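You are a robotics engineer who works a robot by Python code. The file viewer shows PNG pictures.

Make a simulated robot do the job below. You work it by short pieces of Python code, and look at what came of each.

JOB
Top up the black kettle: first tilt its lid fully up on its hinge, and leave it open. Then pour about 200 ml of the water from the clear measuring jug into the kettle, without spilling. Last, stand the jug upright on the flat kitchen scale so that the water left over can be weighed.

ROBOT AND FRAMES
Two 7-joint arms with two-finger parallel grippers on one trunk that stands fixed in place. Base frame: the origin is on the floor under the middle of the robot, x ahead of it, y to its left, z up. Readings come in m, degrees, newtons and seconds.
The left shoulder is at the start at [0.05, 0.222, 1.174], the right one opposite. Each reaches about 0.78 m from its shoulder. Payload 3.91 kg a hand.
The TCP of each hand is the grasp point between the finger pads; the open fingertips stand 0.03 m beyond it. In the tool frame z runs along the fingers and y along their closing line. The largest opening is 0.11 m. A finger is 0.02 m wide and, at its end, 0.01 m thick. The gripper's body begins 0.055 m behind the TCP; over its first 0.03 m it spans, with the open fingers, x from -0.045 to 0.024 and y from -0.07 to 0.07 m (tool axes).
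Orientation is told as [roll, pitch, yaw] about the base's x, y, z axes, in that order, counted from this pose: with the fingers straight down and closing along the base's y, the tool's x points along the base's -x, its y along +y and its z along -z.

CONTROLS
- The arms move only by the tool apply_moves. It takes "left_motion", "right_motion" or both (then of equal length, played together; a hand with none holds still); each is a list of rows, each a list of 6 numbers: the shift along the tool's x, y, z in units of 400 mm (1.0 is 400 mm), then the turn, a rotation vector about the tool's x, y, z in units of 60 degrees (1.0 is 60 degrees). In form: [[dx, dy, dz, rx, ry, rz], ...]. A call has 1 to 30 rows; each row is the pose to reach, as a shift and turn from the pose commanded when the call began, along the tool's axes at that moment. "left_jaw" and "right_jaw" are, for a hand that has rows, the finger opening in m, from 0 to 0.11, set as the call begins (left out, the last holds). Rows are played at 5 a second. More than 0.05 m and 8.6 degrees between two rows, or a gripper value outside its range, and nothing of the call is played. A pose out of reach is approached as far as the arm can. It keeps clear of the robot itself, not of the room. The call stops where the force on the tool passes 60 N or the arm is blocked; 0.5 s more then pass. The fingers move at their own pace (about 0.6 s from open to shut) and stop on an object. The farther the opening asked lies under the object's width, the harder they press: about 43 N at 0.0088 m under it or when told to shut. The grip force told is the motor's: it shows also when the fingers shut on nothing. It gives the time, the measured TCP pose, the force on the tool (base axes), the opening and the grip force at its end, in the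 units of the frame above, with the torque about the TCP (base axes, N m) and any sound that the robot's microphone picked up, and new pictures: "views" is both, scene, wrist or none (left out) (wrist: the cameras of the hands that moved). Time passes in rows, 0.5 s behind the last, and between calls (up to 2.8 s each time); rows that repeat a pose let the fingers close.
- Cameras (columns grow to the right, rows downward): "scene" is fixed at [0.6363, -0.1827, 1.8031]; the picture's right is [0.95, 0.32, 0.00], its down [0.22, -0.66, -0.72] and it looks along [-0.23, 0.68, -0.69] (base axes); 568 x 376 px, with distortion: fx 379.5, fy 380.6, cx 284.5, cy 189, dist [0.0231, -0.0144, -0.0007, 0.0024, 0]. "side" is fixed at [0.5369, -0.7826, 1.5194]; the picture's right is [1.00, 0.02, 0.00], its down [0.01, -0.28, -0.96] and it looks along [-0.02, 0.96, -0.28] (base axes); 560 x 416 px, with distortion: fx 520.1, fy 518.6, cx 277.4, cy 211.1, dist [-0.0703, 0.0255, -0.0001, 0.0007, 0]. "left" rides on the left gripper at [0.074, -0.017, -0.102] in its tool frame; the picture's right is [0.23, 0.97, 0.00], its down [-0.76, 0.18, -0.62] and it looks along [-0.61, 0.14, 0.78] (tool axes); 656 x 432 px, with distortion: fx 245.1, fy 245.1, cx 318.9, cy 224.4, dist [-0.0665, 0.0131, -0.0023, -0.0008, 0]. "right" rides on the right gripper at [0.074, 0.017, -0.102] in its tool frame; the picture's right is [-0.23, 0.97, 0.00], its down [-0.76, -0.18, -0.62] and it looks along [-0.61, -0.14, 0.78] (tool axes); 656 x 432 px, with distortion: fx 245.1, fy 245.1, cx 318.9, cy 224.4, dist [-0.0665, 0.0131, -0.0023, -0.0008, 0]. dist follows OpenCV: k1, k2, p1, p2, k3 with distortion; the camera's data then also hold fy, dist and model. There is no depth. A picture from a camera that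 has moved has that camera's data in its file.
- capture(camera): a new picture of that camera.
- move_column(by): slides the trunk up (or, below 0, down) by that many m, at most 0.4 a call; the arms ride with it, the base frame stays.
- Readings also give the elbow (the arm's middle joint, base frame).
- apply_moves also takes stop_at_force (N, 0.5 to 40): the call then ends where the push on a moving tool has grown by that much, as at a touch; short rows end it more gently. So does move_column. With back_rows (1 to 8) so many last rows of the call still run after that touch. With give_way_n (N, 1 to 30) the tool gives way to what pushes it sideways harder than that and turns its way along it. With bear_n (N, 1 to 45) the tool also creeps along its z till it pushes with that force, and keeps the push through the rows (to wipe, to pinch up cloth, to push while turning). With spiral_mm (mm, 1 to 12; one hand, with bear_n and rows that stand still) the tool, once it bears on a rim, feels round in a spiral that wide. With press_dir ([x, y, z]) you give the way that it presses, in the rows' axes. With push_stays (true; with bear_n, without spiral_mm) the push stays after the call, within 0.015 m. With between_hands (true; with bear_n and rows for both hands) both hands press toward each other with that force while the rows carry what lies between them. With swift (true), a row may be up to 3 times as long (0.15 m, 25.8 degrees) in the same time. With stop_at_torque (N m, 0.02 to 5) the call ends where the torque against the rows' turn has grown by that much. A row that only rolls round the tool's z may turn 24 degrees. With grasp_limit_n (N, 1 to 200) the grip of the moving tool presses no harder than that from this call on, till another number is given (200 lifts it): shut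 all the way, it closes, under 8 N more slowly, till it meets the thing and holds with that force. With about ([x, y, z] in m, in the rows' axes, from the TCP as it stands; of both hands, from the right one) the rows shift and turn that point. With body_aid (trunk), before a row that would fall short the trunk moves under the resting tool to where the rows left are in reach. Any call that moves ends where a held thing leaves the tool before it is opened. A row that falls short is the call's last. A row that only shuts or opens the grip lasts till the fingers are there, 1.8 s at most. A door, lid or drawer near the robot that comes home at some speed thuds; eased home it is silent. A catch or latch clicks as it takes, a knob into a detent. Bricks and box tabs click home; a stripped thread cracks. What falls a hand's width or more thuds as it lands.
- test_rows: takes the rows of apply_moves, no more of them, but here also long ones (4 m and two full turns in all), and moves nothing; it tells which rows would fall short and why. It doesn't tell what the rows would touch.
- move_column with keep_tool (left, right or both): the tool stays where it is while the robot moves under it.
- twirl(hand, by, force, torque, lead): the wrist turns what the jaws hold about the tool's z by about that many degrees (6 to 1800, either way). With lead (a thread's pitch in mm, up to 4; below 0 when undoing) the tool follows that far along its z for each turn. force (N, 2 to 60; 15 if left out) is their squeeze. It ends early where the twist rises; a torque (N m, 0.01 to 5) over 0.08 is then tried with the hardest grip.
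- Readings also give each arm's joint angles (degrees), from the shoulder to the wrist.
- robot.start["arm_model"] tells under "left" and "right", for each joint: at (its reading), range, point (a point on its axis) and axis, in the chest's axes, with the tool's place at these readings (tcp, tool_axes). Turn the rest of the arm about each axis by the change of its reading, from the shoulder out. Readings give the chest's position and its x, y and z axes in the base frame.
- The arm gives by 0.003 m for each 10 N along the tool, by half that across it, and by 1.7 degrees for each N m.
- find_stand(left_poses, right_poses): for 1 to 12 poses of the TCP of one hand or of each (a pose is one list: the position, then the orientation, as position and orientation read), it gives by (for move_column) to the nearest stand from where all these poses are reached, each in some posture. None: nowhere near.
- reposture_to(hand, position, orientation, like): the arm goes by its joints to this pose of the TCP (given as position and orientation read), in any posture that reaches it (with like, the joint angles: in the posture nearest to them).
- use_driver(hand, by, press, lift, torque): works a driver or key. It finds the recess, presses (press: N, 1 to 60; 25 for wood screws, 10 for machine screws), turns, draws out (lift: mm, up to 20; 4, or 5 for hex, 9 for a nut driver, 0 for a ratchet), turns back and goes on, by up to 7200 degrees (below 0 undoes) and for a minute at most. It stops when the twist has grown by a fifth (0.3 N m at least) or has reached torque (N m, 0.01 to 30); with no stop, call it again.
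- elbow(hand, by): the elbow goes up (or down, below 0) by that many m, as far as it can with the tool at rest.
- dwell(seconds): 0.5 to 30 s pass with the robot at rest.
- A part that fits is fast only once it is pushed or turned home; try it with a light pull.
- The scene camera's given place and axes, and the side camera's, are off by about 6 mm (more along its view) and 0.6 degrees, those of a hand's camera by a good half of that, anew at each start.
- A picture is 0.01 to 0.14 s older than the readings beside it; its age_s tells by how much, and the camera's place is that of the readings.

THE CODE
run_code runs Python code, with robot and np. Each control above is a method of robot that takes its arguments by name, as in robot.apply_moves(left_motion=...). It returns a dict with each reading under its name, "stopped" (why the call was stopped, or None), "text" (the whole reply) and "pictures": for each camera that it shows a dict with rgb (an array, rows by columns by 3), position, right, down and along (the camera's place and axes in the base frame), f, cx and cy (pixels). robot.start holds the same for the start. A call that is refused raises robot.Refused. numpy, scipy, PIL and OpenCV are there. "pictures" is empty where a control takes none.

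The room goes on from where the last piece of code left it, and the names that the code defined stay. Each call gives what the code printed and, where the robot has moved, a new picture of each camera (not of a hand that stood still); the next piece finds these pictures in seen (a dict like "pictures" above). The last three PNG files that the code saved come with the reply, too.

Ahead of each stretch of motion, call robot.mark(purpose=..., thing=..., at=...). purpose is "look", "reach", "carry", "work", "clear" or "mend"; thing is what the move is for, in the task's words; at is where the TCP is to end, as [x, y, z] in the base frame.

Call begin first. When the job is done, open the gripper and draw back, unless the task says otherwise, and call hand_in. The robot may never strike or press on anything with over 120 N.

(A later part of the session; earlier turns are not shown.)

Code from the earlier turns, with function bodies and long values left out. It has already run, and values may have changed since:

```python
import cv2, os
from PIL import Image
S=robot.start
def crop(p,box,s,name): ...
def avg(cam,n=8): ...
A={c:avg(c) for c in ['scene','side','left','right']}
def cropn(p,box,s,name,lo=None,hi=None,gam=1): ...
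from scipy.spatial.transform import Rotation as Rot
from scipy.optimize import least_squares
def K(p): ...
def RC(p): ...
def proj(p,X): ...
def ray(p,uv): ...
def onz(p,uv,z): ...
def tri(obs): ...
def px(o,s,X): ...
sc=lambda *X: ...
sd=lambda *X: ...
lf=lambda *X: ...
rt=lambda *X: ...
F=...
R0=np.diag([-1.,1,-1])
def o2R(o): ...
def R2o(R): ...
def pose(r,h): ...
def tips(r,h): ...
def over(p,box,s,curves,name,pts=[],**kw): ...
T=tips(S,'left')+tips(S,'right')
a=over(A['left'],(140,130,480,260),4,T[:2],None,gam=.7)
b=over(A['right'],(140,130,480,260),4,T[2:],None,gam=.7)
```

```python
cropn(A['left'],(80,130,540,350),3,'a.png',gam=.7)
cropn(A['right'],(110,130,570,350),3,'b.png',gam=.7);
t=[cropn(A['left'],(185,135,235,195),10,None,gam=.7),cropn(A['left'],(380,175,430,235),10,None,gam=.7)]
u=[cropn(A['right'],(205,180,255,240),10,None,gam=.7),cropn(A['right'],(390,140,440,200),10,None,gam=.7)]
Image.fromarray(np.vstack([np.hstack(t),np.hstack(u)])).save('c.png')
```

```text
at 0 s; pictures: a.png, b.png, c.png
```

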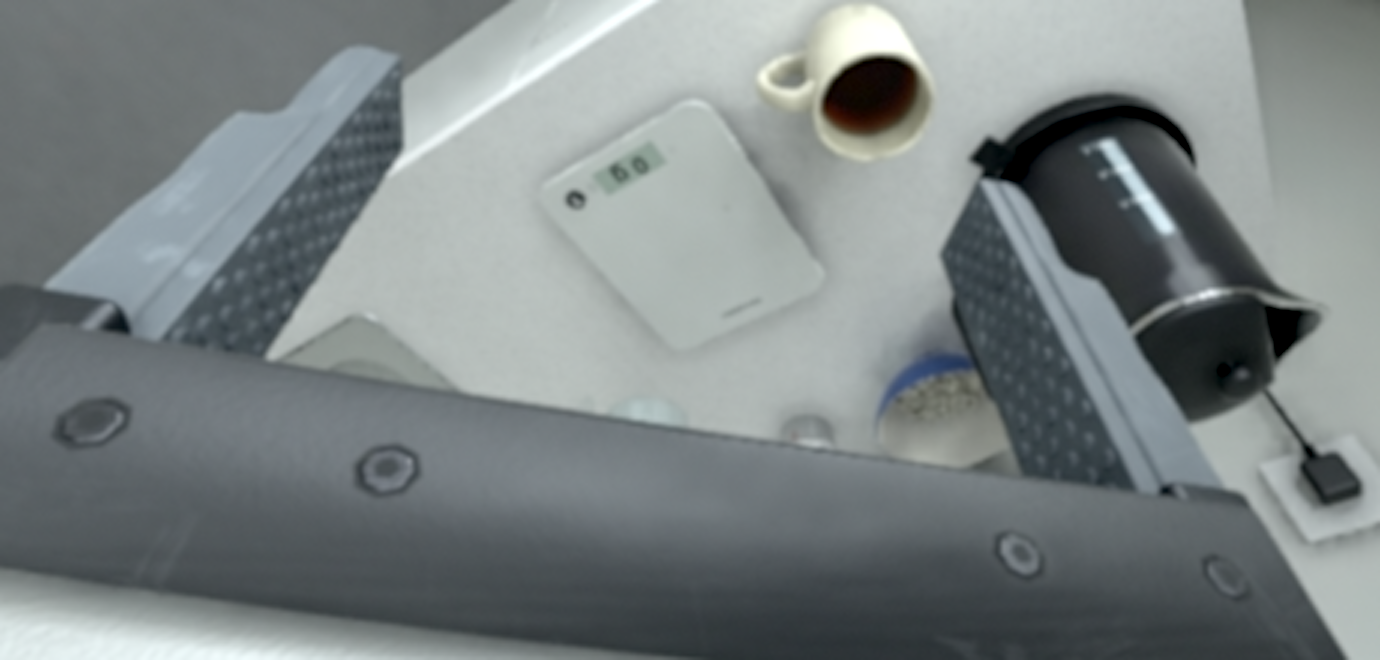

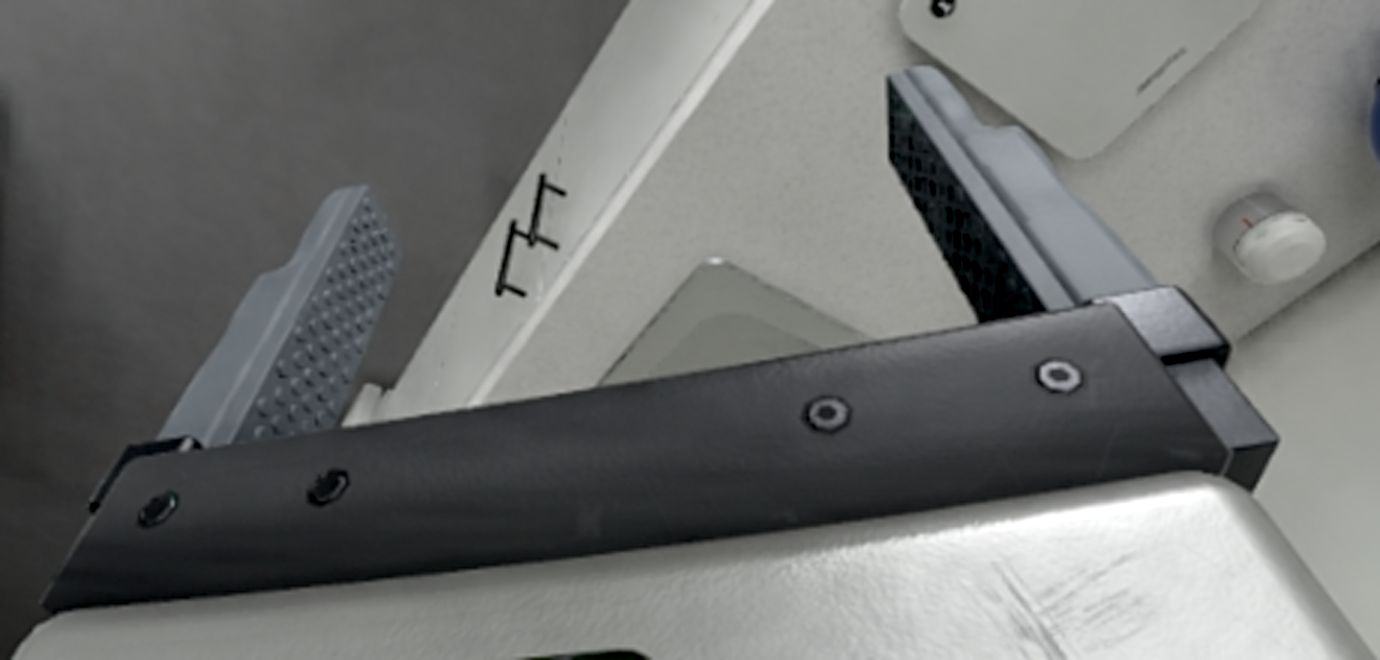

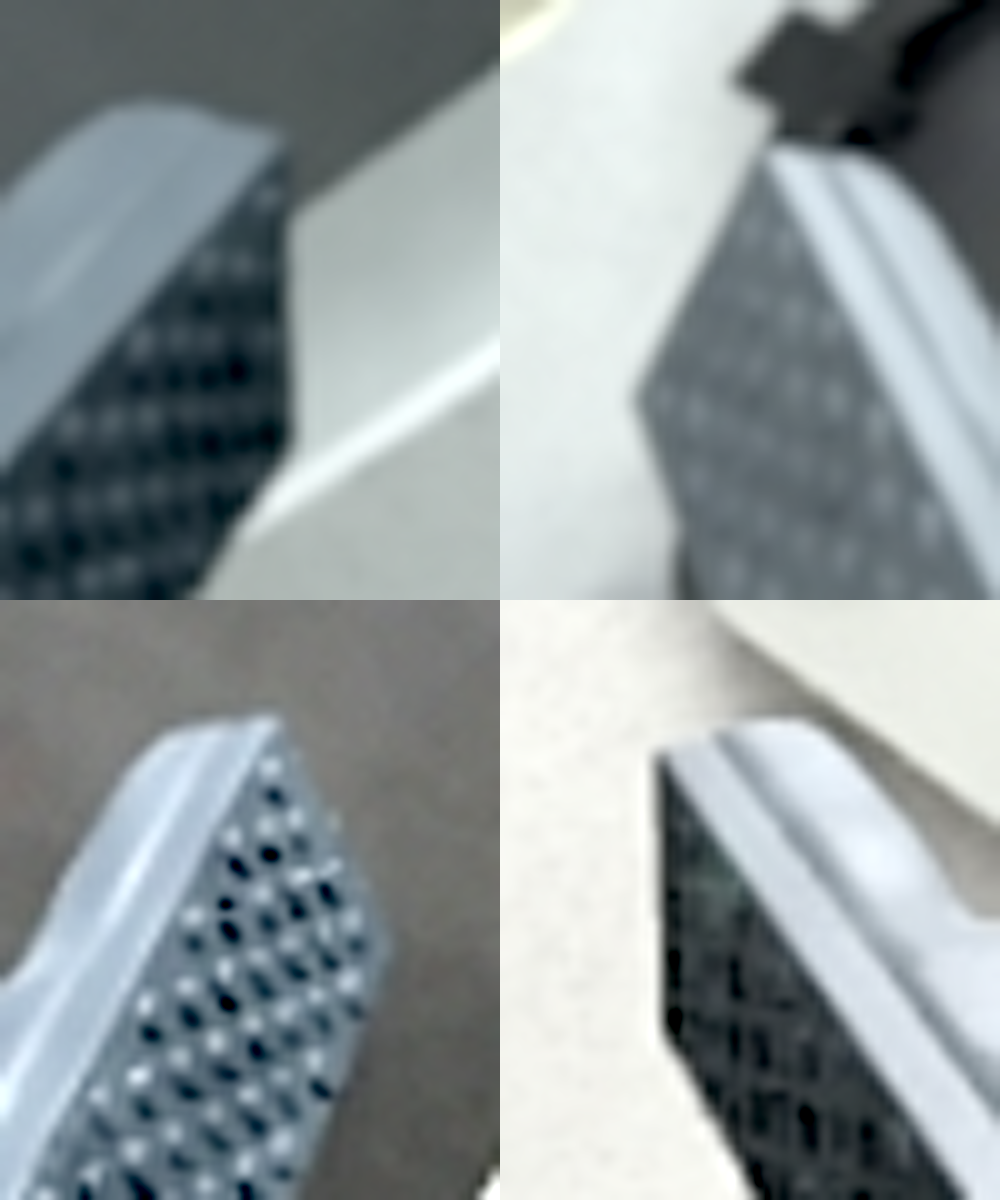

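```python
cams=['scene','side','left','right']
def corr(p,d):
    q=dict(p); M=RC(p); q['position']=p['position']+d[:3]@M
    M2=Rot.from_rotvec(d[3:]).as_matrix()@M; q['right'],q['down'],q['along']=M2; return q
VIEW={c:(c,A[c],S) for c in cams}   # name -> (camera, picture, readings)
for k in ['pnear','pfar']: F.pop(k,None)
# tool points: (view, hand, func(g, w), uv)
TP=[]
def tipf(sx,sy): return lambda g,w:np.array([sx*g[0],sy*w,g[1]])
def scr(i): return lambda g,w:np.array([g[2],[-g[4],-g[5],g[5],g[4]][i],g[3]])
TP+=[('left','left',tipf(1,-1),px((185,135),10,(287,132))),('left','left',tipf(-1,-1),px((185,135),10,(297,447))),
('left','left',tipf(1,1),px((380,175),10,(264,145))),('left','left',tipf(-1,1),px((380,175),10,(133,402))),
('right','right',tipf(1,-1),px((205,180),10,(277,113))),('right','right',tipf(-1,-1),px((205,180),10,(395,345))),
('right','right',tipf(1,1),px((390,140),10,(156,152))),('right','right',tipf(-1,1),px((390,140),10,(162,435)))]
for i,X in enumerate([(92,422),(387,469),(1019,554),(1226,576)]): TP.append(('left','left',scr(i),px((80,130),3,X)))
for i,X in enumerate([(158,508),(327,486),(827,413),(1059,376)]): TP.append(('right','right',scr(i),px((110,130),3,X)))
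tipo=lambda sx,sy,t:(lambda g,w:np.array([sx*g[0],sy*(w+t),g[1]]))
TP+=[('side','left',tipf(0,1),px((95,130),8,(279,207))),('side','left',tipo(0,-1,.006),px((95,130),8,(142,288))),
('side','right',tipf(0,1),px((95,130),8,(630,500))),('side','right',tipo(0,-1,.006),px((95,130),8,(499,647))),
('scene','left',tipf(0,1),px((100,110),5,(298,157))),('scene','right',tipf(-1,1),px((100,110),5,(335,751)))]
def BA(verbose=True):
    global CD,G,X3
    names=list(F); X0=[tri([(VIEW[v][1],uv) for v,uv in F[k].items()]) for k in names]
    g0=np.array([.01,.03,.024,-.064,.046,.026]); gs=np.array([.0005,.0007,.002,.01,.01,.01])
    def res(x):
        D={c:x[6*i:6*i+6] for i,c in enumerate(cams)}; g=x[24:30]; X=x[30:].reshape(-1,3)
        V={v:corr(p,D[c]) for v,(c,p,r) in VIEW.items()}; o=[]
        for k,Xk in zip(names,X):
            for v,uv in F[k].items(): o+=list((proj(V[v],Xk)[0]-uv)/(1.0 if k in('plug','hnear','hfar','plugsink','knob') else .4))
        for v,h,f,uv in TP:
            r=VIEW[v][2]; p,R=pose(r,h); o+=list((proj(V[v],p+R@f(g,r[h+'_opening']/2))[0]-uv)/.5)
        for c in cams:
            s=1 if c in('scene','side') else .6
            o+=list(D[c]/(s*np.array([.005,.005,.012,.008,.008,.008])))
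        o+=list((g-g0)/gs)
        zs=[X[names.index(k)][2] for k in ['button','0','g','logo']]; o+=list((zs-np.mean(zs))/.0005)
        return np.array(o)
    s=least_squares(res,np.r_[np.zeros(24),g0,np.ravel(X0)],x_scale=.01)
    CD={c:s.x[6*i:6*i+6] for i,c in enumerate(cams)}; G=s.x[24:30]; X3=dict(zip(names,s.x[30:].reshape(-1,3)))
    if verbose:
        print('rms',np.sqrt(np.mean(s.fun**2)),np.abs(s.fun).max()); print(CD,G)
        for k in names: print(k,X3[k])
BA()
C={c:corr(A[c],CD[c]) for c in cams}
```

```text
rms 0.44510798102209154 1.3886995813415126
{'scene': array([-0.0022,  0.0066, -0.0034,  0.0001, -0.0064, -0.0056]), 'side': array([ 0.0017, -0.0033, -0.0019, -0.0011, -0.0023, -0.0036]), 'left': array([0.0041, 0.0006, 0.0099, 0.0058, 0.0001, 0.0006]), 'right': array([-0.0002,  0.0008, -0.0041, -0.0025,  0.0034,  0.0021])} [ 0.0096  0.03    0.0227 -0.0628  0.0452  0.0248]
button [0.4663 0.2304 0.928 ]
0 [0.4221 0.2772 0.9277]
g [0.4332 0.262  0.9277]
logo [0.5503 0.3944 0.9277]
corner [0.0351 0.5306 0.9057]
red [0.704  0.4926 0.9381]
knob [0.3579 0.6563 1.1465]
plug [0.4995 0.909  1.079 ]
hnear [0.3278 0.2356 0.8046]
hfar [0.1892 0.3764 0.8046]
plugsink [1.0246 0.3    0.9352]
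at 0 s; pictures: none, as the robot has not moved
```

```python
def circ(c,r,n=180):
    t=np.linspace(0,2*np.pi,n+1); return np.c_[c[0]+r*np.cos(t),c[1]+r*np.sin(t),np.full(n+1,c[2])]
def dcurve(uv,pts):
    a=uv[:-1]; d=uv[1:]-a; o=[]
    for q in pts:
        t=np.clip(((q-a)*d).sum(1)/np.maximum((d*d).sum(1),1e-12),0,1); e=q-a-t[:,None]*d; n=np.linalg.norm(e,axis=1); i=n.argmin(); o.append(n[i]*np.sign(d[i,0]*e[i,1]-d[i,1]*e[i,0]))
    return np.array(o)
def fitc(obs,x0,z=None):
    def res(x): return np.concatenate([dcurve(proj(p,circ(x[:3],x[3])),pts) for p,pts in obs]+([[(x[2]-z)*1e4]] if z else []))
    s=least_squares(res,x0,x_scale=.01); print(s.x,'rms',np.sqrt(np.mean(s.fun**2)).round(2)); return s.x
ring=fitc([(C['scene'],px((240,115),8,[(222,315),(250,342),(300,364),(350,372),(400,371),(500,335),(522,305)])),
(C['side'],px((185,180),8,[(190,232),(230,248),(300,259),(350,260),(400,254),(470,240),(505,222)])),
(C['left'],px((395,150),7,[(440,632),(500,590),(570,558),(625,545),(690,537)]))],[.36,.63,1.11,.055])
print('spout',onz(C['left'],px((395,150),7,(888,588)),ring[2]))
wat=fitc([(C['scene'],px((355,230),8,[(320,466),(250,483),(205,535),(189,600),(215,675),(290,745),(400,778),(480,757),(530,700),(537,650),(500,560),(420,492)])),
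(C['side'],px((330,245),9,[(252,545),(290,495),(350,476),(430,471),(520,482),(600,517),(640,570),(600,620),(540,640),(460,646),(380,635),(300,603)]))],[.73,.3,.97,.05])
bas=fitc([(C['scene'],px((355,230),8,[(186,730),(215,775),(270,820),(350,842),(410,833),(450,805)])),
(C['side'],px((330,245),9,[(270,745),(330,778),(400,797),(480,803),(550,793),(600,765)]))],[.73,.3,.91,.05])
rim=fitc([(C['scene'],px((355,230),8,[(218,410),(240,340),(300,295),(420,272),(652,470),(640,555),(600,607),(550,633),(480,641),(400,627)])),
(C['side'],px((330,245),9,[(236,205),(270,163),(340,141),(420,134),(693,240),(650,283),(560,305)]))],[.73,.3,1.07,.06])
over(C['scene'],(355,230,455,345),8,[circ(x[:3],x[3]) for x in (wat,bas,rim)],'a.png')
over(C['side'],(330,245,425,345),9,[circ(x[:3],x[3]) for x in (wat,bas,rim)],'b.png')
t=[over(C['scene'],(255,125,315,175),10,[circ(ring[:3],ring[3])],None,pts=[X3['knob']],lo=5,hi=90),over(C['side'],(200,185,265,235),10,[circ(ring[:3],ring[3])],None,pts=[X3['knob']],lo=5,hi=90)]
u=[cropn(C['scene'],(255,125,315,175),10,None,lo=5,hi=70),cropn(C['side'],(200,185,265,235),10,None,lo=5,hi=70)]
Image.fromarray(np.vstack([np.hstack(t),np.hstack(u)])).save('c.png')
```

```text
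[0.3691 0.6466 1.1187 0.0584] rms 0.2
spout [0.3141 0.7032 1.1187]
[0.7569 0.3393 0.9584 0.0508] rms 0.15
[ 0.4842 -0.688   0.9148  1.021 ] rms 2.31
[0.7565 0.3359 1.0566 0.0582] rms 0.23
at 0 s; pictures: a.png, b.png, c.png
```

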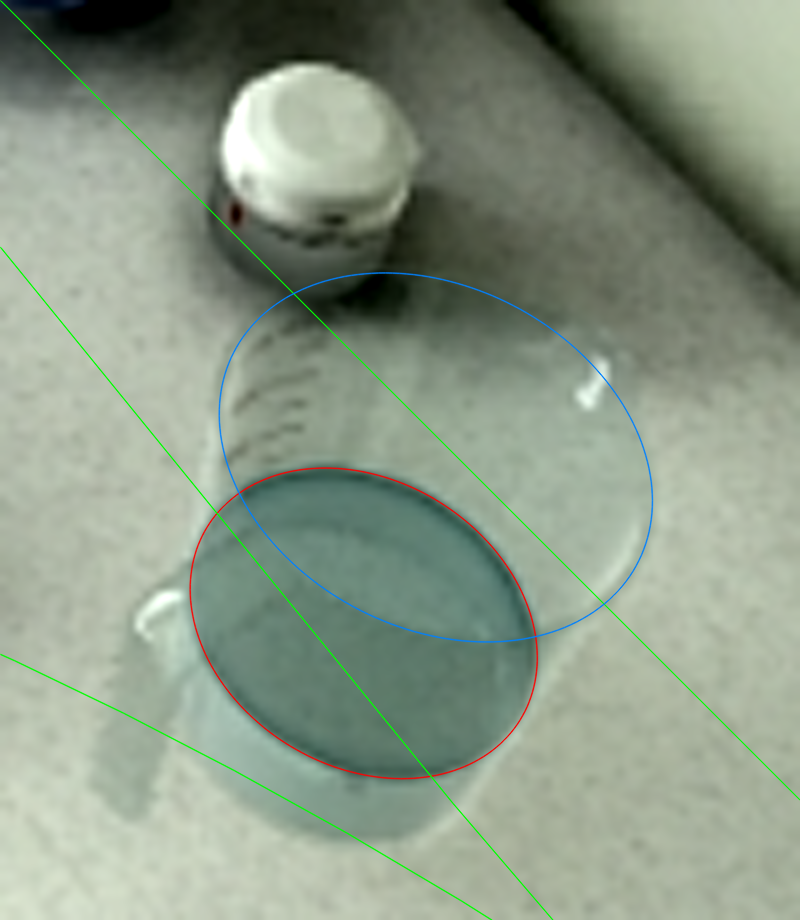

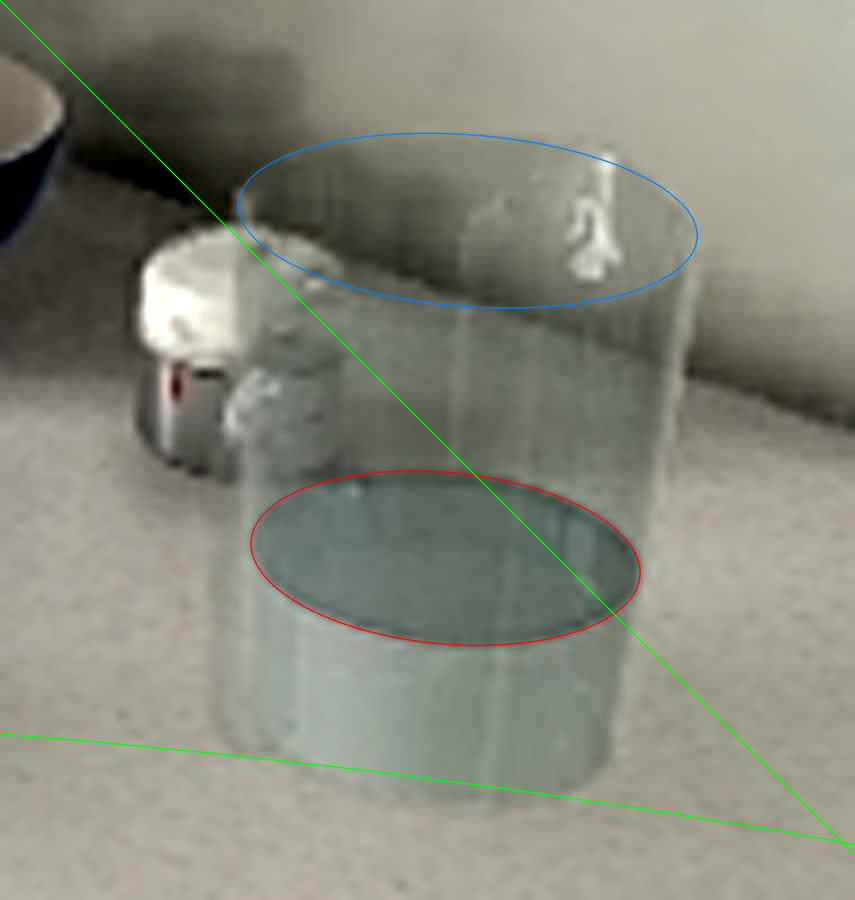

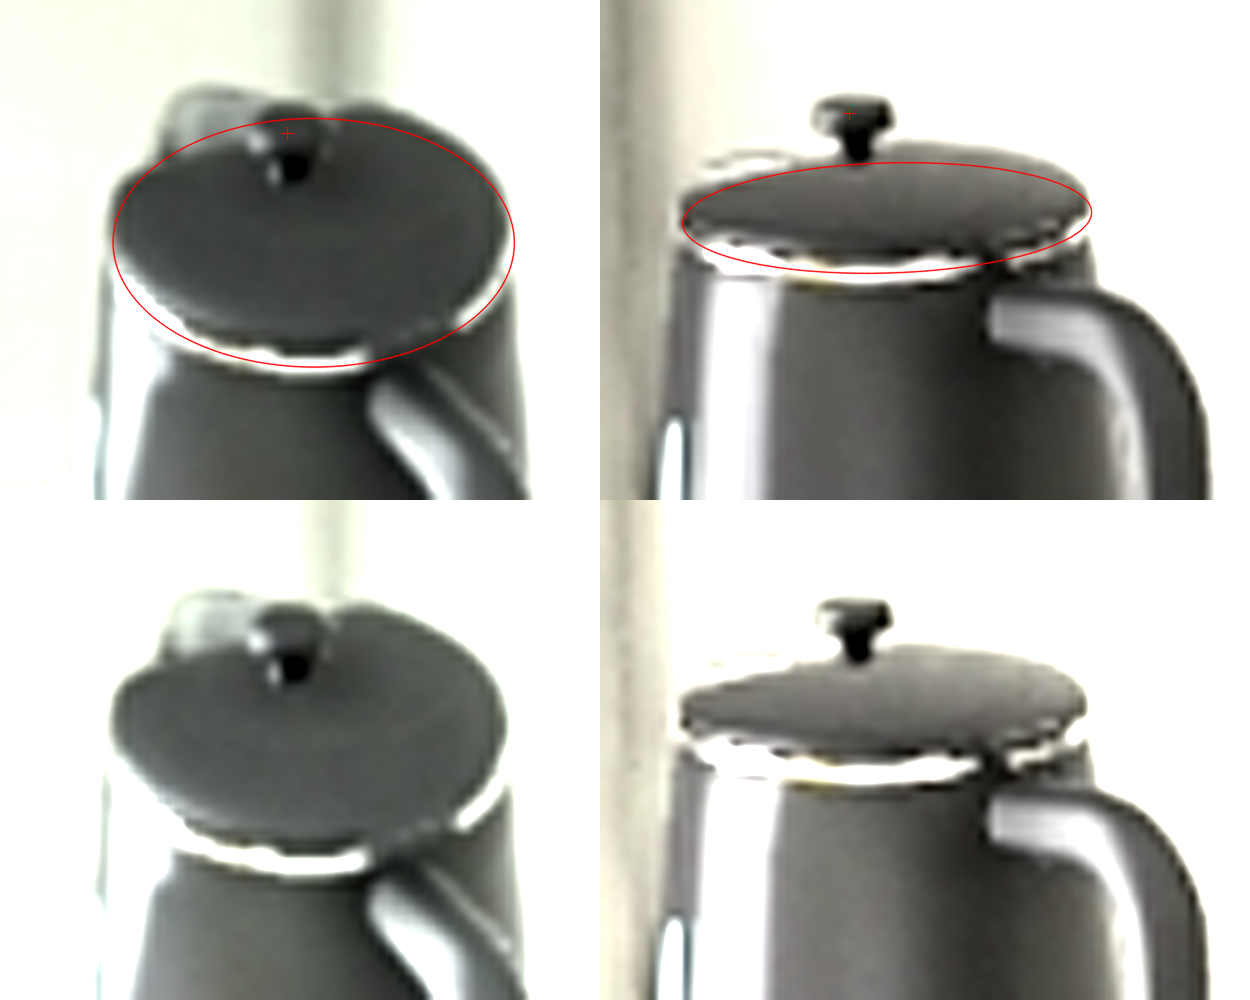

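```python
A2={c:avg(c,24) for c in ['scene','side']}
C2={c:corr(A2[c],CD[c]) for c in A2}
cropn(C2['scene'],(358,285,415,342),16,'a.png',lo=105,hi=150)
cropn(C2['side'],(342,270,392,338),14,'b.png',lo=80,hi=135)
cropn(C['left'],(262,250,322,285),14,'c.png',lo=125,hi=175)
print(C2['scene']['rgbf'][320,360:385].mean(1))
print(C2['side']['rgbf'][318,345:370].mean(1))
print(tri([(C['scene'],px((355,230),8,(117,800))),(C['side'],px((330,245),9,(240,745)))]))
print(tri([(C['scene'],px((355,230),8,(160,605))),(C['side'],px((330,245),9,(250,395)))]))
print('spout',onz(C['scene'],px((355,230),8,(615,335)),1.057),onz(C['side'],px((330,245),9,(595,138)),1.057))
print('k handle',tri([(C['scene'],px((240,115),8,(515,755))),(C['side'],px((185,180),8,(580,685))),(C['right'],rt(955,385))]))
```

```text
[138.0694 137.5139 137.8472 137.9167 136.75   138.625  137.8333 137.5417 132.2222 129.5556 129.4861 129.8889 129.7639 128.6944 127.7222 127.2222 133.8889
 135.7083 133.1389 132.1528 134.7917 135.4722 134.1389 133.8611 134.3333]
[128.3333 127.375  128.4861 127.1806 128.5556 130.1528 131.0139 128.75   124.0139 123.0278 123.8194 125.9306 128.9444 126.0694 125.8056 127.3056 125.9722
 126.875  133.3611 130.125  129.5972 129.6111 128.3889 128.3333 127.9861]
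[0.696  0.2684 0.9407]
[0.694  0.2788 1.0325]
spout [0.8028 0.3896 1.057 ] [0.8004 0.3897 1.057 ]
k handle [0.4545 0.5648 0.9728]
at 0 s; pictures: a.png, b.png, c.png
```

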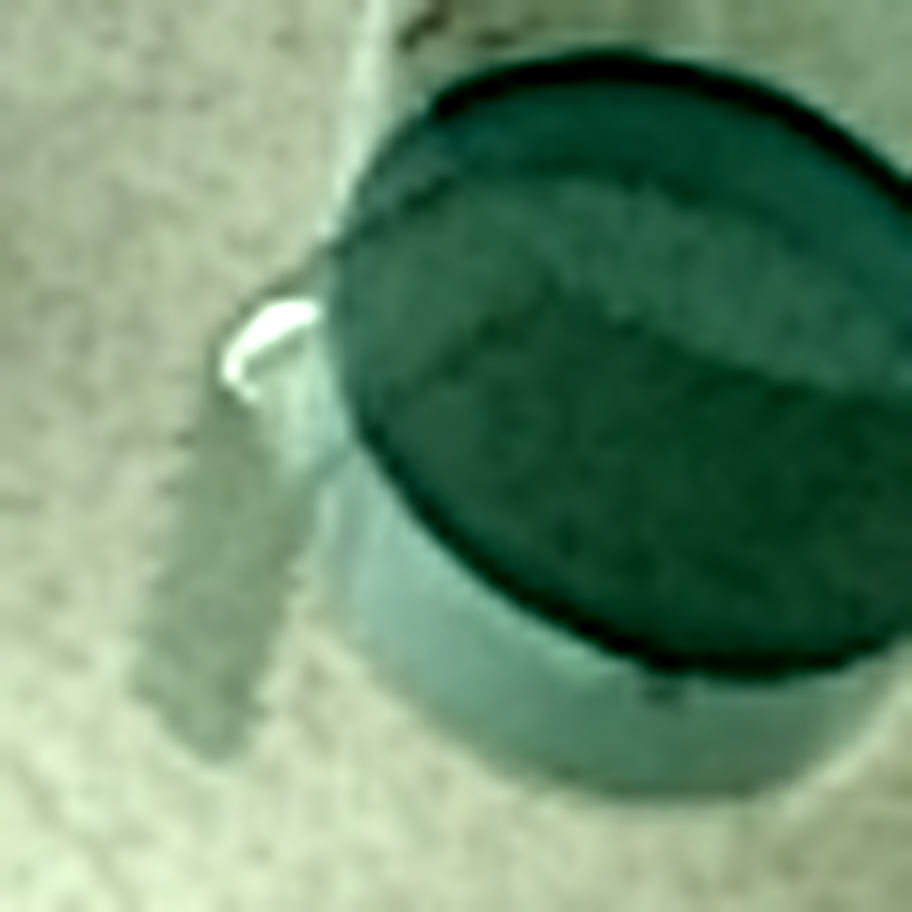

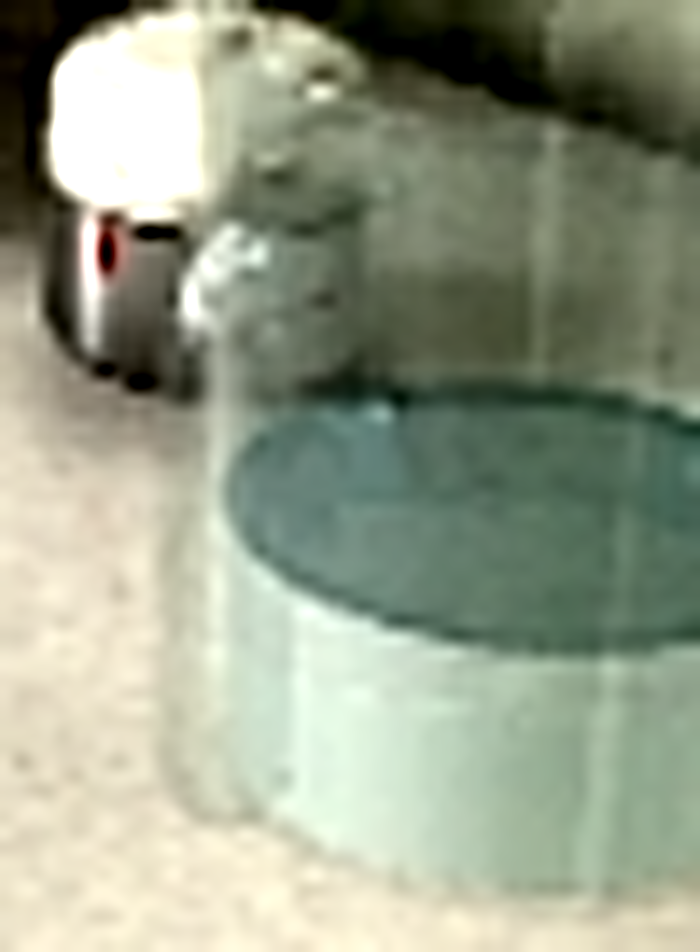

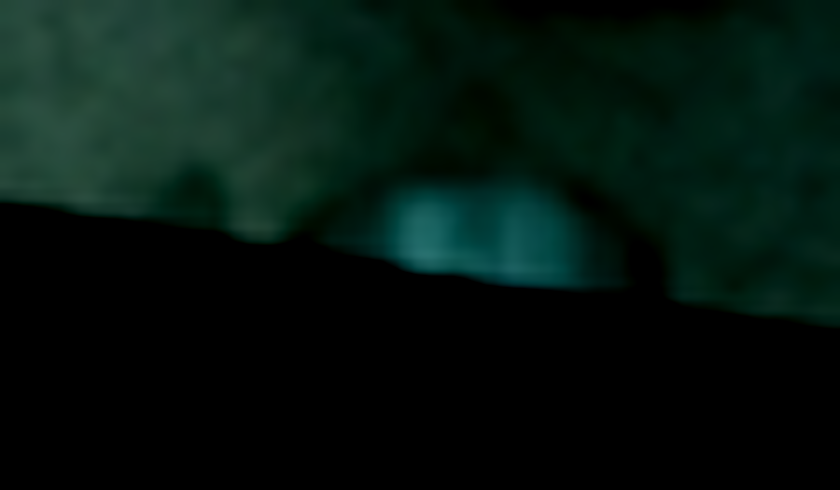

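```python
AM=S['arm_model']['left']
def FK(q,chest=np.array([0,0,1.1744]),allp=False):
    R=np.eye(3); t=np.zeros(3); P=[]
    for i in range(7):
        a=np.array(AM['axis'][i]); a=a/np.linalg.norm(a); p=np.array(AM['point'][i]); P.append(R@p+t+chest)
        Ri=cv2.Rodrigues(a*np.radians(q[i]-AM['at'][i]))[0]
        t=t+R@(p-Ri@p); R=R@Ri
    tcp=R@np.array(AM['tcp'])+t+chest; Rt=R@np.array(AM['tool_axes']).T
    return (tcp,Rt,np.array(P)) if allp else (tcp,Rt)
LO,HI=np.array(AM['range']).T
def IK(p,R,q0,chest=np.array([0,0,1.1744]),w=1e-5):
    def res(q):
        a,B=FK(q,chest); return np.r_[a-p,0.2*Rot.from_matrix(B@R.T).as_rotvec(),w*(q-q0)]
    s=least_squares(res,np.clip(q0,LO+.1,HI-.1),bounds=(LO,HI),max_nfev=60); return s.x,np.linalg.norm(s.fun[:6])
def Raz(az,down,camup=True):
    a,d=np.radians([az,down]); z=np.array([np.cos(a)*np.cos(d),np.sin(a)*np.cos(d),-np.sin(d)])
    x=np.array([np.cos(a)*np.sin(d),np.sin(a)*np.sin(d),np.cos(d)])*(1 if camup else -1)
    return np.c_[x,np.cross(z,x),z]
def rows_for(p0,Rr,poses):
    return [list(np.r_[Rr.T@(p-p0)/0.4,np.degrees(Rot.from_matrix(Rr.T@R).as_rotvec())/60]) for p,R in poses]
print(FK(np.zeros(7),allp=True))
zc=0.907
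print('scale corners',onz(C['scene'],[sc(248,535),sc(457,446),sc(553,588),sc(325,697)],0.9277))
print('counter front',onz(C['scene'],[sc(55,305),sc(272,826)],zc),'back',onz(C['scene'],[sc(540,148),sc(900,510),sc(1215,826)],zc))
print('back side',onz(C['side'],[sd(580,222),sd(1100,402)],zc),'front',onz(C['side'],[sd(53,361),sd(615,736)],zc))
mug=fitc([(C['scene'],[sc(187,380),sc(230,347),sc(272,378),sc(230,412)]),(C['side'],[sd(260,316),sd(308,297),sd(356,311),sd(308,332)]),(C['left'],[lf(447,670),lf(530,587),lf(605,650),lf(520,733)])],[.28,.42,1.0,.04])
bowl=fitc([(C['scene'],[sc(523,315),sc(590,269),sc(673,330),sc(605,378)]),(C['side'],[sd(586,261),sd(662,234),sd(742,262),sd(664,288)])],[.6,.66,.98,.08])
print('shelf', tri([(C['side'],(218,45)),(C['side'],(218,45.1))]) if False else '')
for z in (1.5,1.55,1.6): print(z,onz(C['scene'],[(366,0),(567,101)],z),onz(C['side'],[(219,45),(559,36)],z))
pL,RL=pose(S,'left'); qL=np.array(S['left_joint angles'])
for cu in (True,False):
  for dn in (20,45,90):
    R=Raz(45,dn,cu); p=X3['knob']-0.02*R[:,2]
    q=qL.copy()
    rv=Rot.from_matrix(RL.T@R).as_rotvec()
    for s in np.linspace(0,1,15): q,e=IK(pL+(p-pL)*s,RL@Rot.from_rotvec(rv*s).as_matrix(),q)
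    print(cu,dn,np.degrees(np.linalg.norm(rv)).round(),q.round(),round(e,4)); print(robot.test_rows(left_motion=rows_for(pL,RL,[(p,R)]))['text'])
```

```text
(array([0.0499, 0.2222, 0.3987]), array([[-1.    ,  0.    , -0.0001],
       [ 0.    ,  1.    , -0.0001],
       [ 0.0001, -0.0001, -1.    ]]), array([[0.05  , 0.1578, 1.1744],
       [0.05  , 0.2222, 1.1744],
       [0.05  , 0.2222, 1.0851],
       [0.07  , 0.2221, 0.8768],
       [0.05  , 0.2222, 0.7846],
       [0.0499, 0.2222, 0.5887],
       [0.0499, 0.2222, 0.5337]]))
scale corners [[0.3552 0.3127 0.9277]
 [0.5065 0.4649 0.9277]
 [0.6231 0.3452 0.9277]
 [0.4704 0.1941 0.9277]]
counter front [[0.0356 0.5287 0.907 ]
 [0.4623 0.0972 0.907 ]] back [[0.4821 0.9652 0.907 ]
 [0.9097 0.5368 0.907 ]
 [1.1286 0.317  0.907 ]]
back side [[0.5236 0.9163 0.907 ]
 [0.9833 0.456  0.907 ]] front [[0.0359 0.5275 0.907 ]
 [0.5528 0.0054 0.907 ]]
[0.3004 0.4176 1.0046 0.0388] rms 0.28
[0.6066 0.621  0.9758 0.0741] rms 0.24
shelf 
1.5 [[0.5247 0.765  1.5   ]
 [0.8789 0.4134 1.5   ]] [[ 0.6449 -1.6178  1.5   ]
 [ 0.2892 -1.2817  1.5   ]]
1.55 [[0.5433 0.6062 1.55  ]
 [0.8386 0.3131 1.55  ]] [[ 0.4149  0.1885  1.55  ]
 [ 0.8292 -0.203   1.55  ]]
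1.6 [[0.5619 0.4474 1.6   ]
 [0.7983 0.2127 1.6   ]] [[0.1849 1.9948 1.6   ]
 [1.3693 0.8757 1.6   ]]
True 20 143.0 [ -29.  147.  -40.  114. -164.   63. -172.] 0.1225
left hand would fall short: row 1 (row 1: joint 6, 7 at its end (1 is at the shoulder); short by 0.387 m and 127.0 degrees; another posture of the arm reaches the last pose; with body_aid the robot looks for a place from which the rows are in reach)
True 45 139.0 [ -32.  147.  -51.   59. -164.  -50. -172.] 0.1343
left hand would fall short: row 1 (row 1: joint 6, 7 at its end (1 is at the shoulder); short by 0.388 m and 122.0 degrees; another posture of the arm reaches the last pose; with body_aid the robot looks for a place from which the rows are in reach)
True 90 135.0 [ -60.  132.  -39.    2. -164. -111. -172.] 0.0614
left hand would fall short: row 1 (row 1: joint 6, 7 at its end (1 is at the shoulder); short by 0.393 m and 119.0 degrees; another posture of the arm reaches the last pose; with body_aid the robot looks for a place from which the rows are in reach)
False 20 82.0 [  71.  119.  -71.  117. -144.   47. -108.] 0.0
every row is in reach
False 45 63.0 [  47.  117.  -42.  101. -101.   59. -135.] 0.0
every row is in reach
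False 90 45.0 [ -27.  122.    7.   41.  -54.   97. -172.] 0.0
every row is in reach
at 0 s; pictures: scene, side
```

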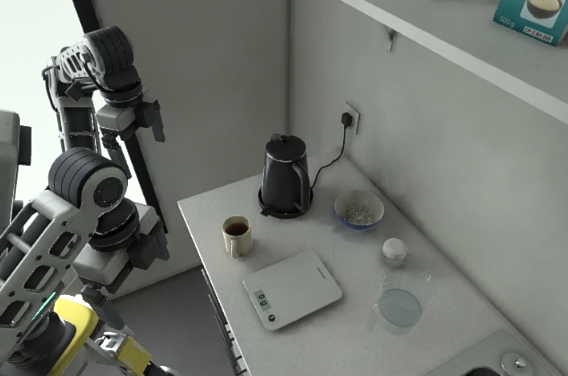

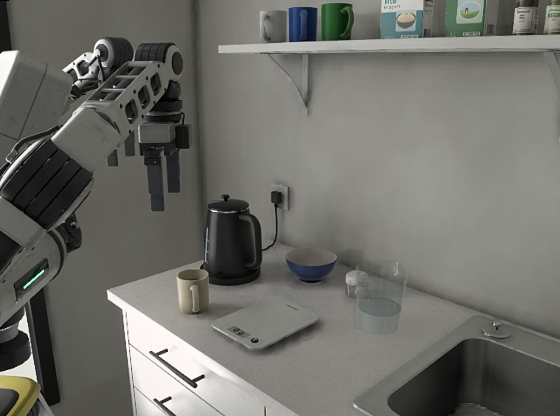

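```python
bas=fitc([(C['scene'],px((355,230),8,[(186,730),(215,775),(270,820),(350,842),(410,833),(450,805)])),
(C['side'],px((330,245),9,[(270,745),(330,778),(400,797),(480,803),(550,793),(600,765)])),(C['left'],px((262,250),14,[(300,225),(390,180),(480,172),(580,185),(660,250)]))],[.757,.338,.907,.049])
def vol(th,r0=.0475,r1=.0565,H=.147,sp=.011,head=0.):
    z=(np.arange(600)+.5)/600*H; r=r0+(r1-r0)*z/H; t=np.radians(th)
    x0=np.clip((r1+sp)-((H-z)*np.cos(t)+head)/np.sin(t),-r,r)
    return np.sum(r*r*np.arccos(x0/r)-x0*np.sqrt(r*r-x0*x0))*H/600*1e6
for th in range(45,81,3): print(th,round(vol(th)),round(vol(th,sp=0)))
def Rax(a,deg): return Rot.from_rotvec(np.array(a)*np.radians(deg)).as_matrix()
def uz(az): return np.array([np.cos(np.radians(az)),np.sin(np.radians(az)),0])
Z=np.array([0,0,1.]); KC=ring[:3].copy(); hinge=KC+0.058*uz(-45)+0.003*Z; knob=X3['knob'].copy()
JC=np.array([.7568,.338,zc])
def jugR(az,tilt): return Rax(Z,az)@Rax([0,1,0],tilt)
def seq(d1,d,azp,dz=.06):
    R=Raz(45,d1,False); p=knob-.02*R[:,2]; L=[(p-.07*R[:,2],R),(p,R)]
    for a in (35,70,105): Q=Rax(uz(45),a); L.append((hinge+Q@(p-hinge),Q@R))
    L.append((L[-1][0]-.06*L[-1][1][:,2],L[-1][1]))
    Rg=Raz(0,d,False); g=np.array([-.09,0,.10]); lip=np.array([.068,0,.15])
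    def J(pos,az,t,ref=np.zeros(3)): Rj=jugR(az,t); return (pos+Rj@(g-ref),Rj@Rg)
    a=J(JC,49,0); L+=[(a[0]-.07*a[1][:,2],a[1]),a,J(JC+(.12-dz)*Z,49,0)]
    L.append(J(KC-.11*uz(azp)+(.08-dz)*Z,azp+10,10,lip))
    for t in (50,62,74,50): L.append(J(KC-.02*uz(azp)+(.03-dz)*Z,azp,t,lip))
    L.append(J(KC-.11*uz(azp)+(.08-dz)*Z,azp+10,10,lip))
    L+=[J(np.array([.5,.34,.928+.08-dz]),45,0),J(np.array([.5,.34,.928-dz]),45,0)]
    return L
for d1,d,azp in [(35,30,10),(35,40,10),(35,30,25),(35,40,0),(35,45,0)]:
    L=seq(d1,d,azp); print(d1,d,azp,robot.test_rows(left_motion=rows_for(pL,RL,L))['text'])
def track(L,q,p0,Rr,chest=np.array([0,0,1.1744]),n=5):
    for i,(p,R) in enumerate(L):
        rv=Rot.from_matrix(Rr.T@R).as_rotvec()
        for s in np.linspace(0,1,n+1)[1:]: q,e=IK(p0+(p-p0)*s,Rr@Rot.from_rotvec(rv*s).as_matrix(),q,chest)
        p0,Rr=p,R; P=FK(q,chest,True)[2]; print(i+1,p.round(3),q.round(),round(e,4),'elb',P[3].round(2),'wr',P[5].round(2))
    return q
track(seq(35,35,10),qL,pL,RL)
```

```text
[0.7556 0.3399 0.9109 0.0482] rms 0.24
45 637 734
48 576 682
51 509 625
54 436 561
57 363 491
60 294 421
63 230 353
66 172 288
69 121 228
72 76 173
75 40 122
78 14 78
35 30 10 left hand would fall short: row 5, 6, 7, 10, 11, 12, 13, 14, 15, 16, 17 (row 5: joint 3, 5 at its end (1 is at the shoulder); short by 0.017 m and 13.0 degrees; another posture of the arm reaches the last pose; with body_aid the robot looks for a place from which the rows are in reach)
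35 40 10 left hand would fall short: row 5, 6, 7, 10, 11, 12, 13, 14, 15, 16, 17 (row 5: joint 3, 5 at its end (1 is at the shoulder); short by 0.017 m and 13.0 degrees; another posture of the arm reaches the last pose; with body_aid the robot looks for a place from which the rows are in reach)
35 30 25 left hand would fall short: row 5, 6, 7, 10, 11, 13, 14, 15, 16, 17 (row 5: joint 3, 5 at its end (1 is at the shoulder); short by 0.017 m and 13.0 degrees; another posture of the arm reaches the last pose; with body_aid the robot looks for a place from which the rows are in reach)
35 40 0 left hand would fall short: row 5, 6, 7, 10, 11, 12, 13, 14, 15, 16, 17 (row 5: joint 3, 5 at its end (1 is at the shoulder); short by 0.017 m and 13.0 degrees; another posture of the arm reaches the last pose; with body_aid the robot looks for a place from which the rows are in reach)
35 45 0 left hand would fall short: row 5, 6, 7, 10, 11, 12, 13, 14, 15, 16, 17 (row 5: joint 3, 5 at its end (1 is at the shoulder); short by 0.017 m and 13.0 degrees; another posture of the arm reaches the last pose; with body_aid the robot looks for a place from which the rows are in reach)
1 [0.306 0.604 1.198] [  61.  127.  -49.  118. -108.   58. -126.] 0.0 elb [-0.09  0.47  1.27] wr [0.2  0.49 1.31]
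2 [0.346 0.645 1.158] [  57.  118.  -53.  108. -116.   53. -125.] 0.0 elb [-0.05  0.49  1.25] wr [0.24 0.53 1.27]
3 [0.37  0.621 1.193] [  37.  105.  -26.  110. -135.   85. -142.] 0.0 elb [0.02 0.51 1.24] wr [0.3  0.47 1.28]
4 [0.404 0.587 1.202] [ -12.  117.    6.  109. -143.   96. -147.] 0.0 elb [0.1  0.49 1.3 ] wr [0.37 0.4  1.24]
5 [0.436 0.555 1.183] [ -35.  134.    5.  107. -148.  103. -152.] 0.0 elb [0.18 0.44 1.33] wr [0.4  0.37 1.15]
6 [0.425 0.497 1.174] [ -38.  137.   12.  114. -143.  113. -149.] 0.0 elb [0.2  0.42 1.34] wr [0.39 0.31 1.15]
7 [0.66  0.227 1.047] [ -66.  147.   55.   89. -125.   69.  -71.] 0.075 elb [0.29 0.37 1.27] wr [0.49 0.18 1.18]
8 [0.698 0.27  1.007] [ -66.  147.   46.   83. -124.   57.  -71.] 0.0884 elb [0.29 0.37 1.27] wr [0.51 0.23 1.15]
9 [0.698 0.27  1.067] [ -66.  147.   54.   80. -123.   64.  -78.] 0.0728 elb [0.29 0.37 1.27] wr [0.52 0.22 1.19]
10 [0.106 0.571 1.117] [ -64.   32.  113.  129.  -90.   91. -172.] 0.0503 elb [-0.17  0.39  1.08] wr [0.02 0.49 1.27]
11 [0.212 0.619 1.178] [ -66.   70.  108.   99.  -94.  115. -172.] 0.0693 elb [-0.03  0.51  1.15] wr [0.18 0.57 1.33]
12 [0.233 0.623 1.205] [ -66.   76.  106.   94.  -96.  115. -172.] 0.104 elb [0.   0.52 1.16] wr [0.22 0.58 1.34]
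13 [0.259 0.627 1.227] [ -66.   83.  102.   86.  -98.  115. -172.] 0.1403 elb [0.03 0.52 1.17] wr [0.26 0.59 1.34]
14 [0.212 0.619 1.178] [ -66.   70.  108.   99.  -94.  115. -172.] 0.0693 elb [-0.03  0.51  1.15] wr [0.18 0.57 1.33]
15 [0.106 0.571 1.117] [ -64.   32.  113.  129.  -90.   90. -172.] 0.0503 elb [-0.17  0.39  1.08] wr [0.02 0.49 1.27]
16 [0.436 0.276 1.048] [ -66.  133.   59.  130. -130.  103.  -54.] 0.0 elb [0.25 0.43 1.25] wr [0.33 0.17 1.16]
17 [0.436 0.276 0.968] [ -66.  145.   40.  127. -134.   92.  -36.] 0.0 elb [0.28 0.38 1.26] wr [0.33 0.17 1.08]
at 0 s; pictures: scene, side
```

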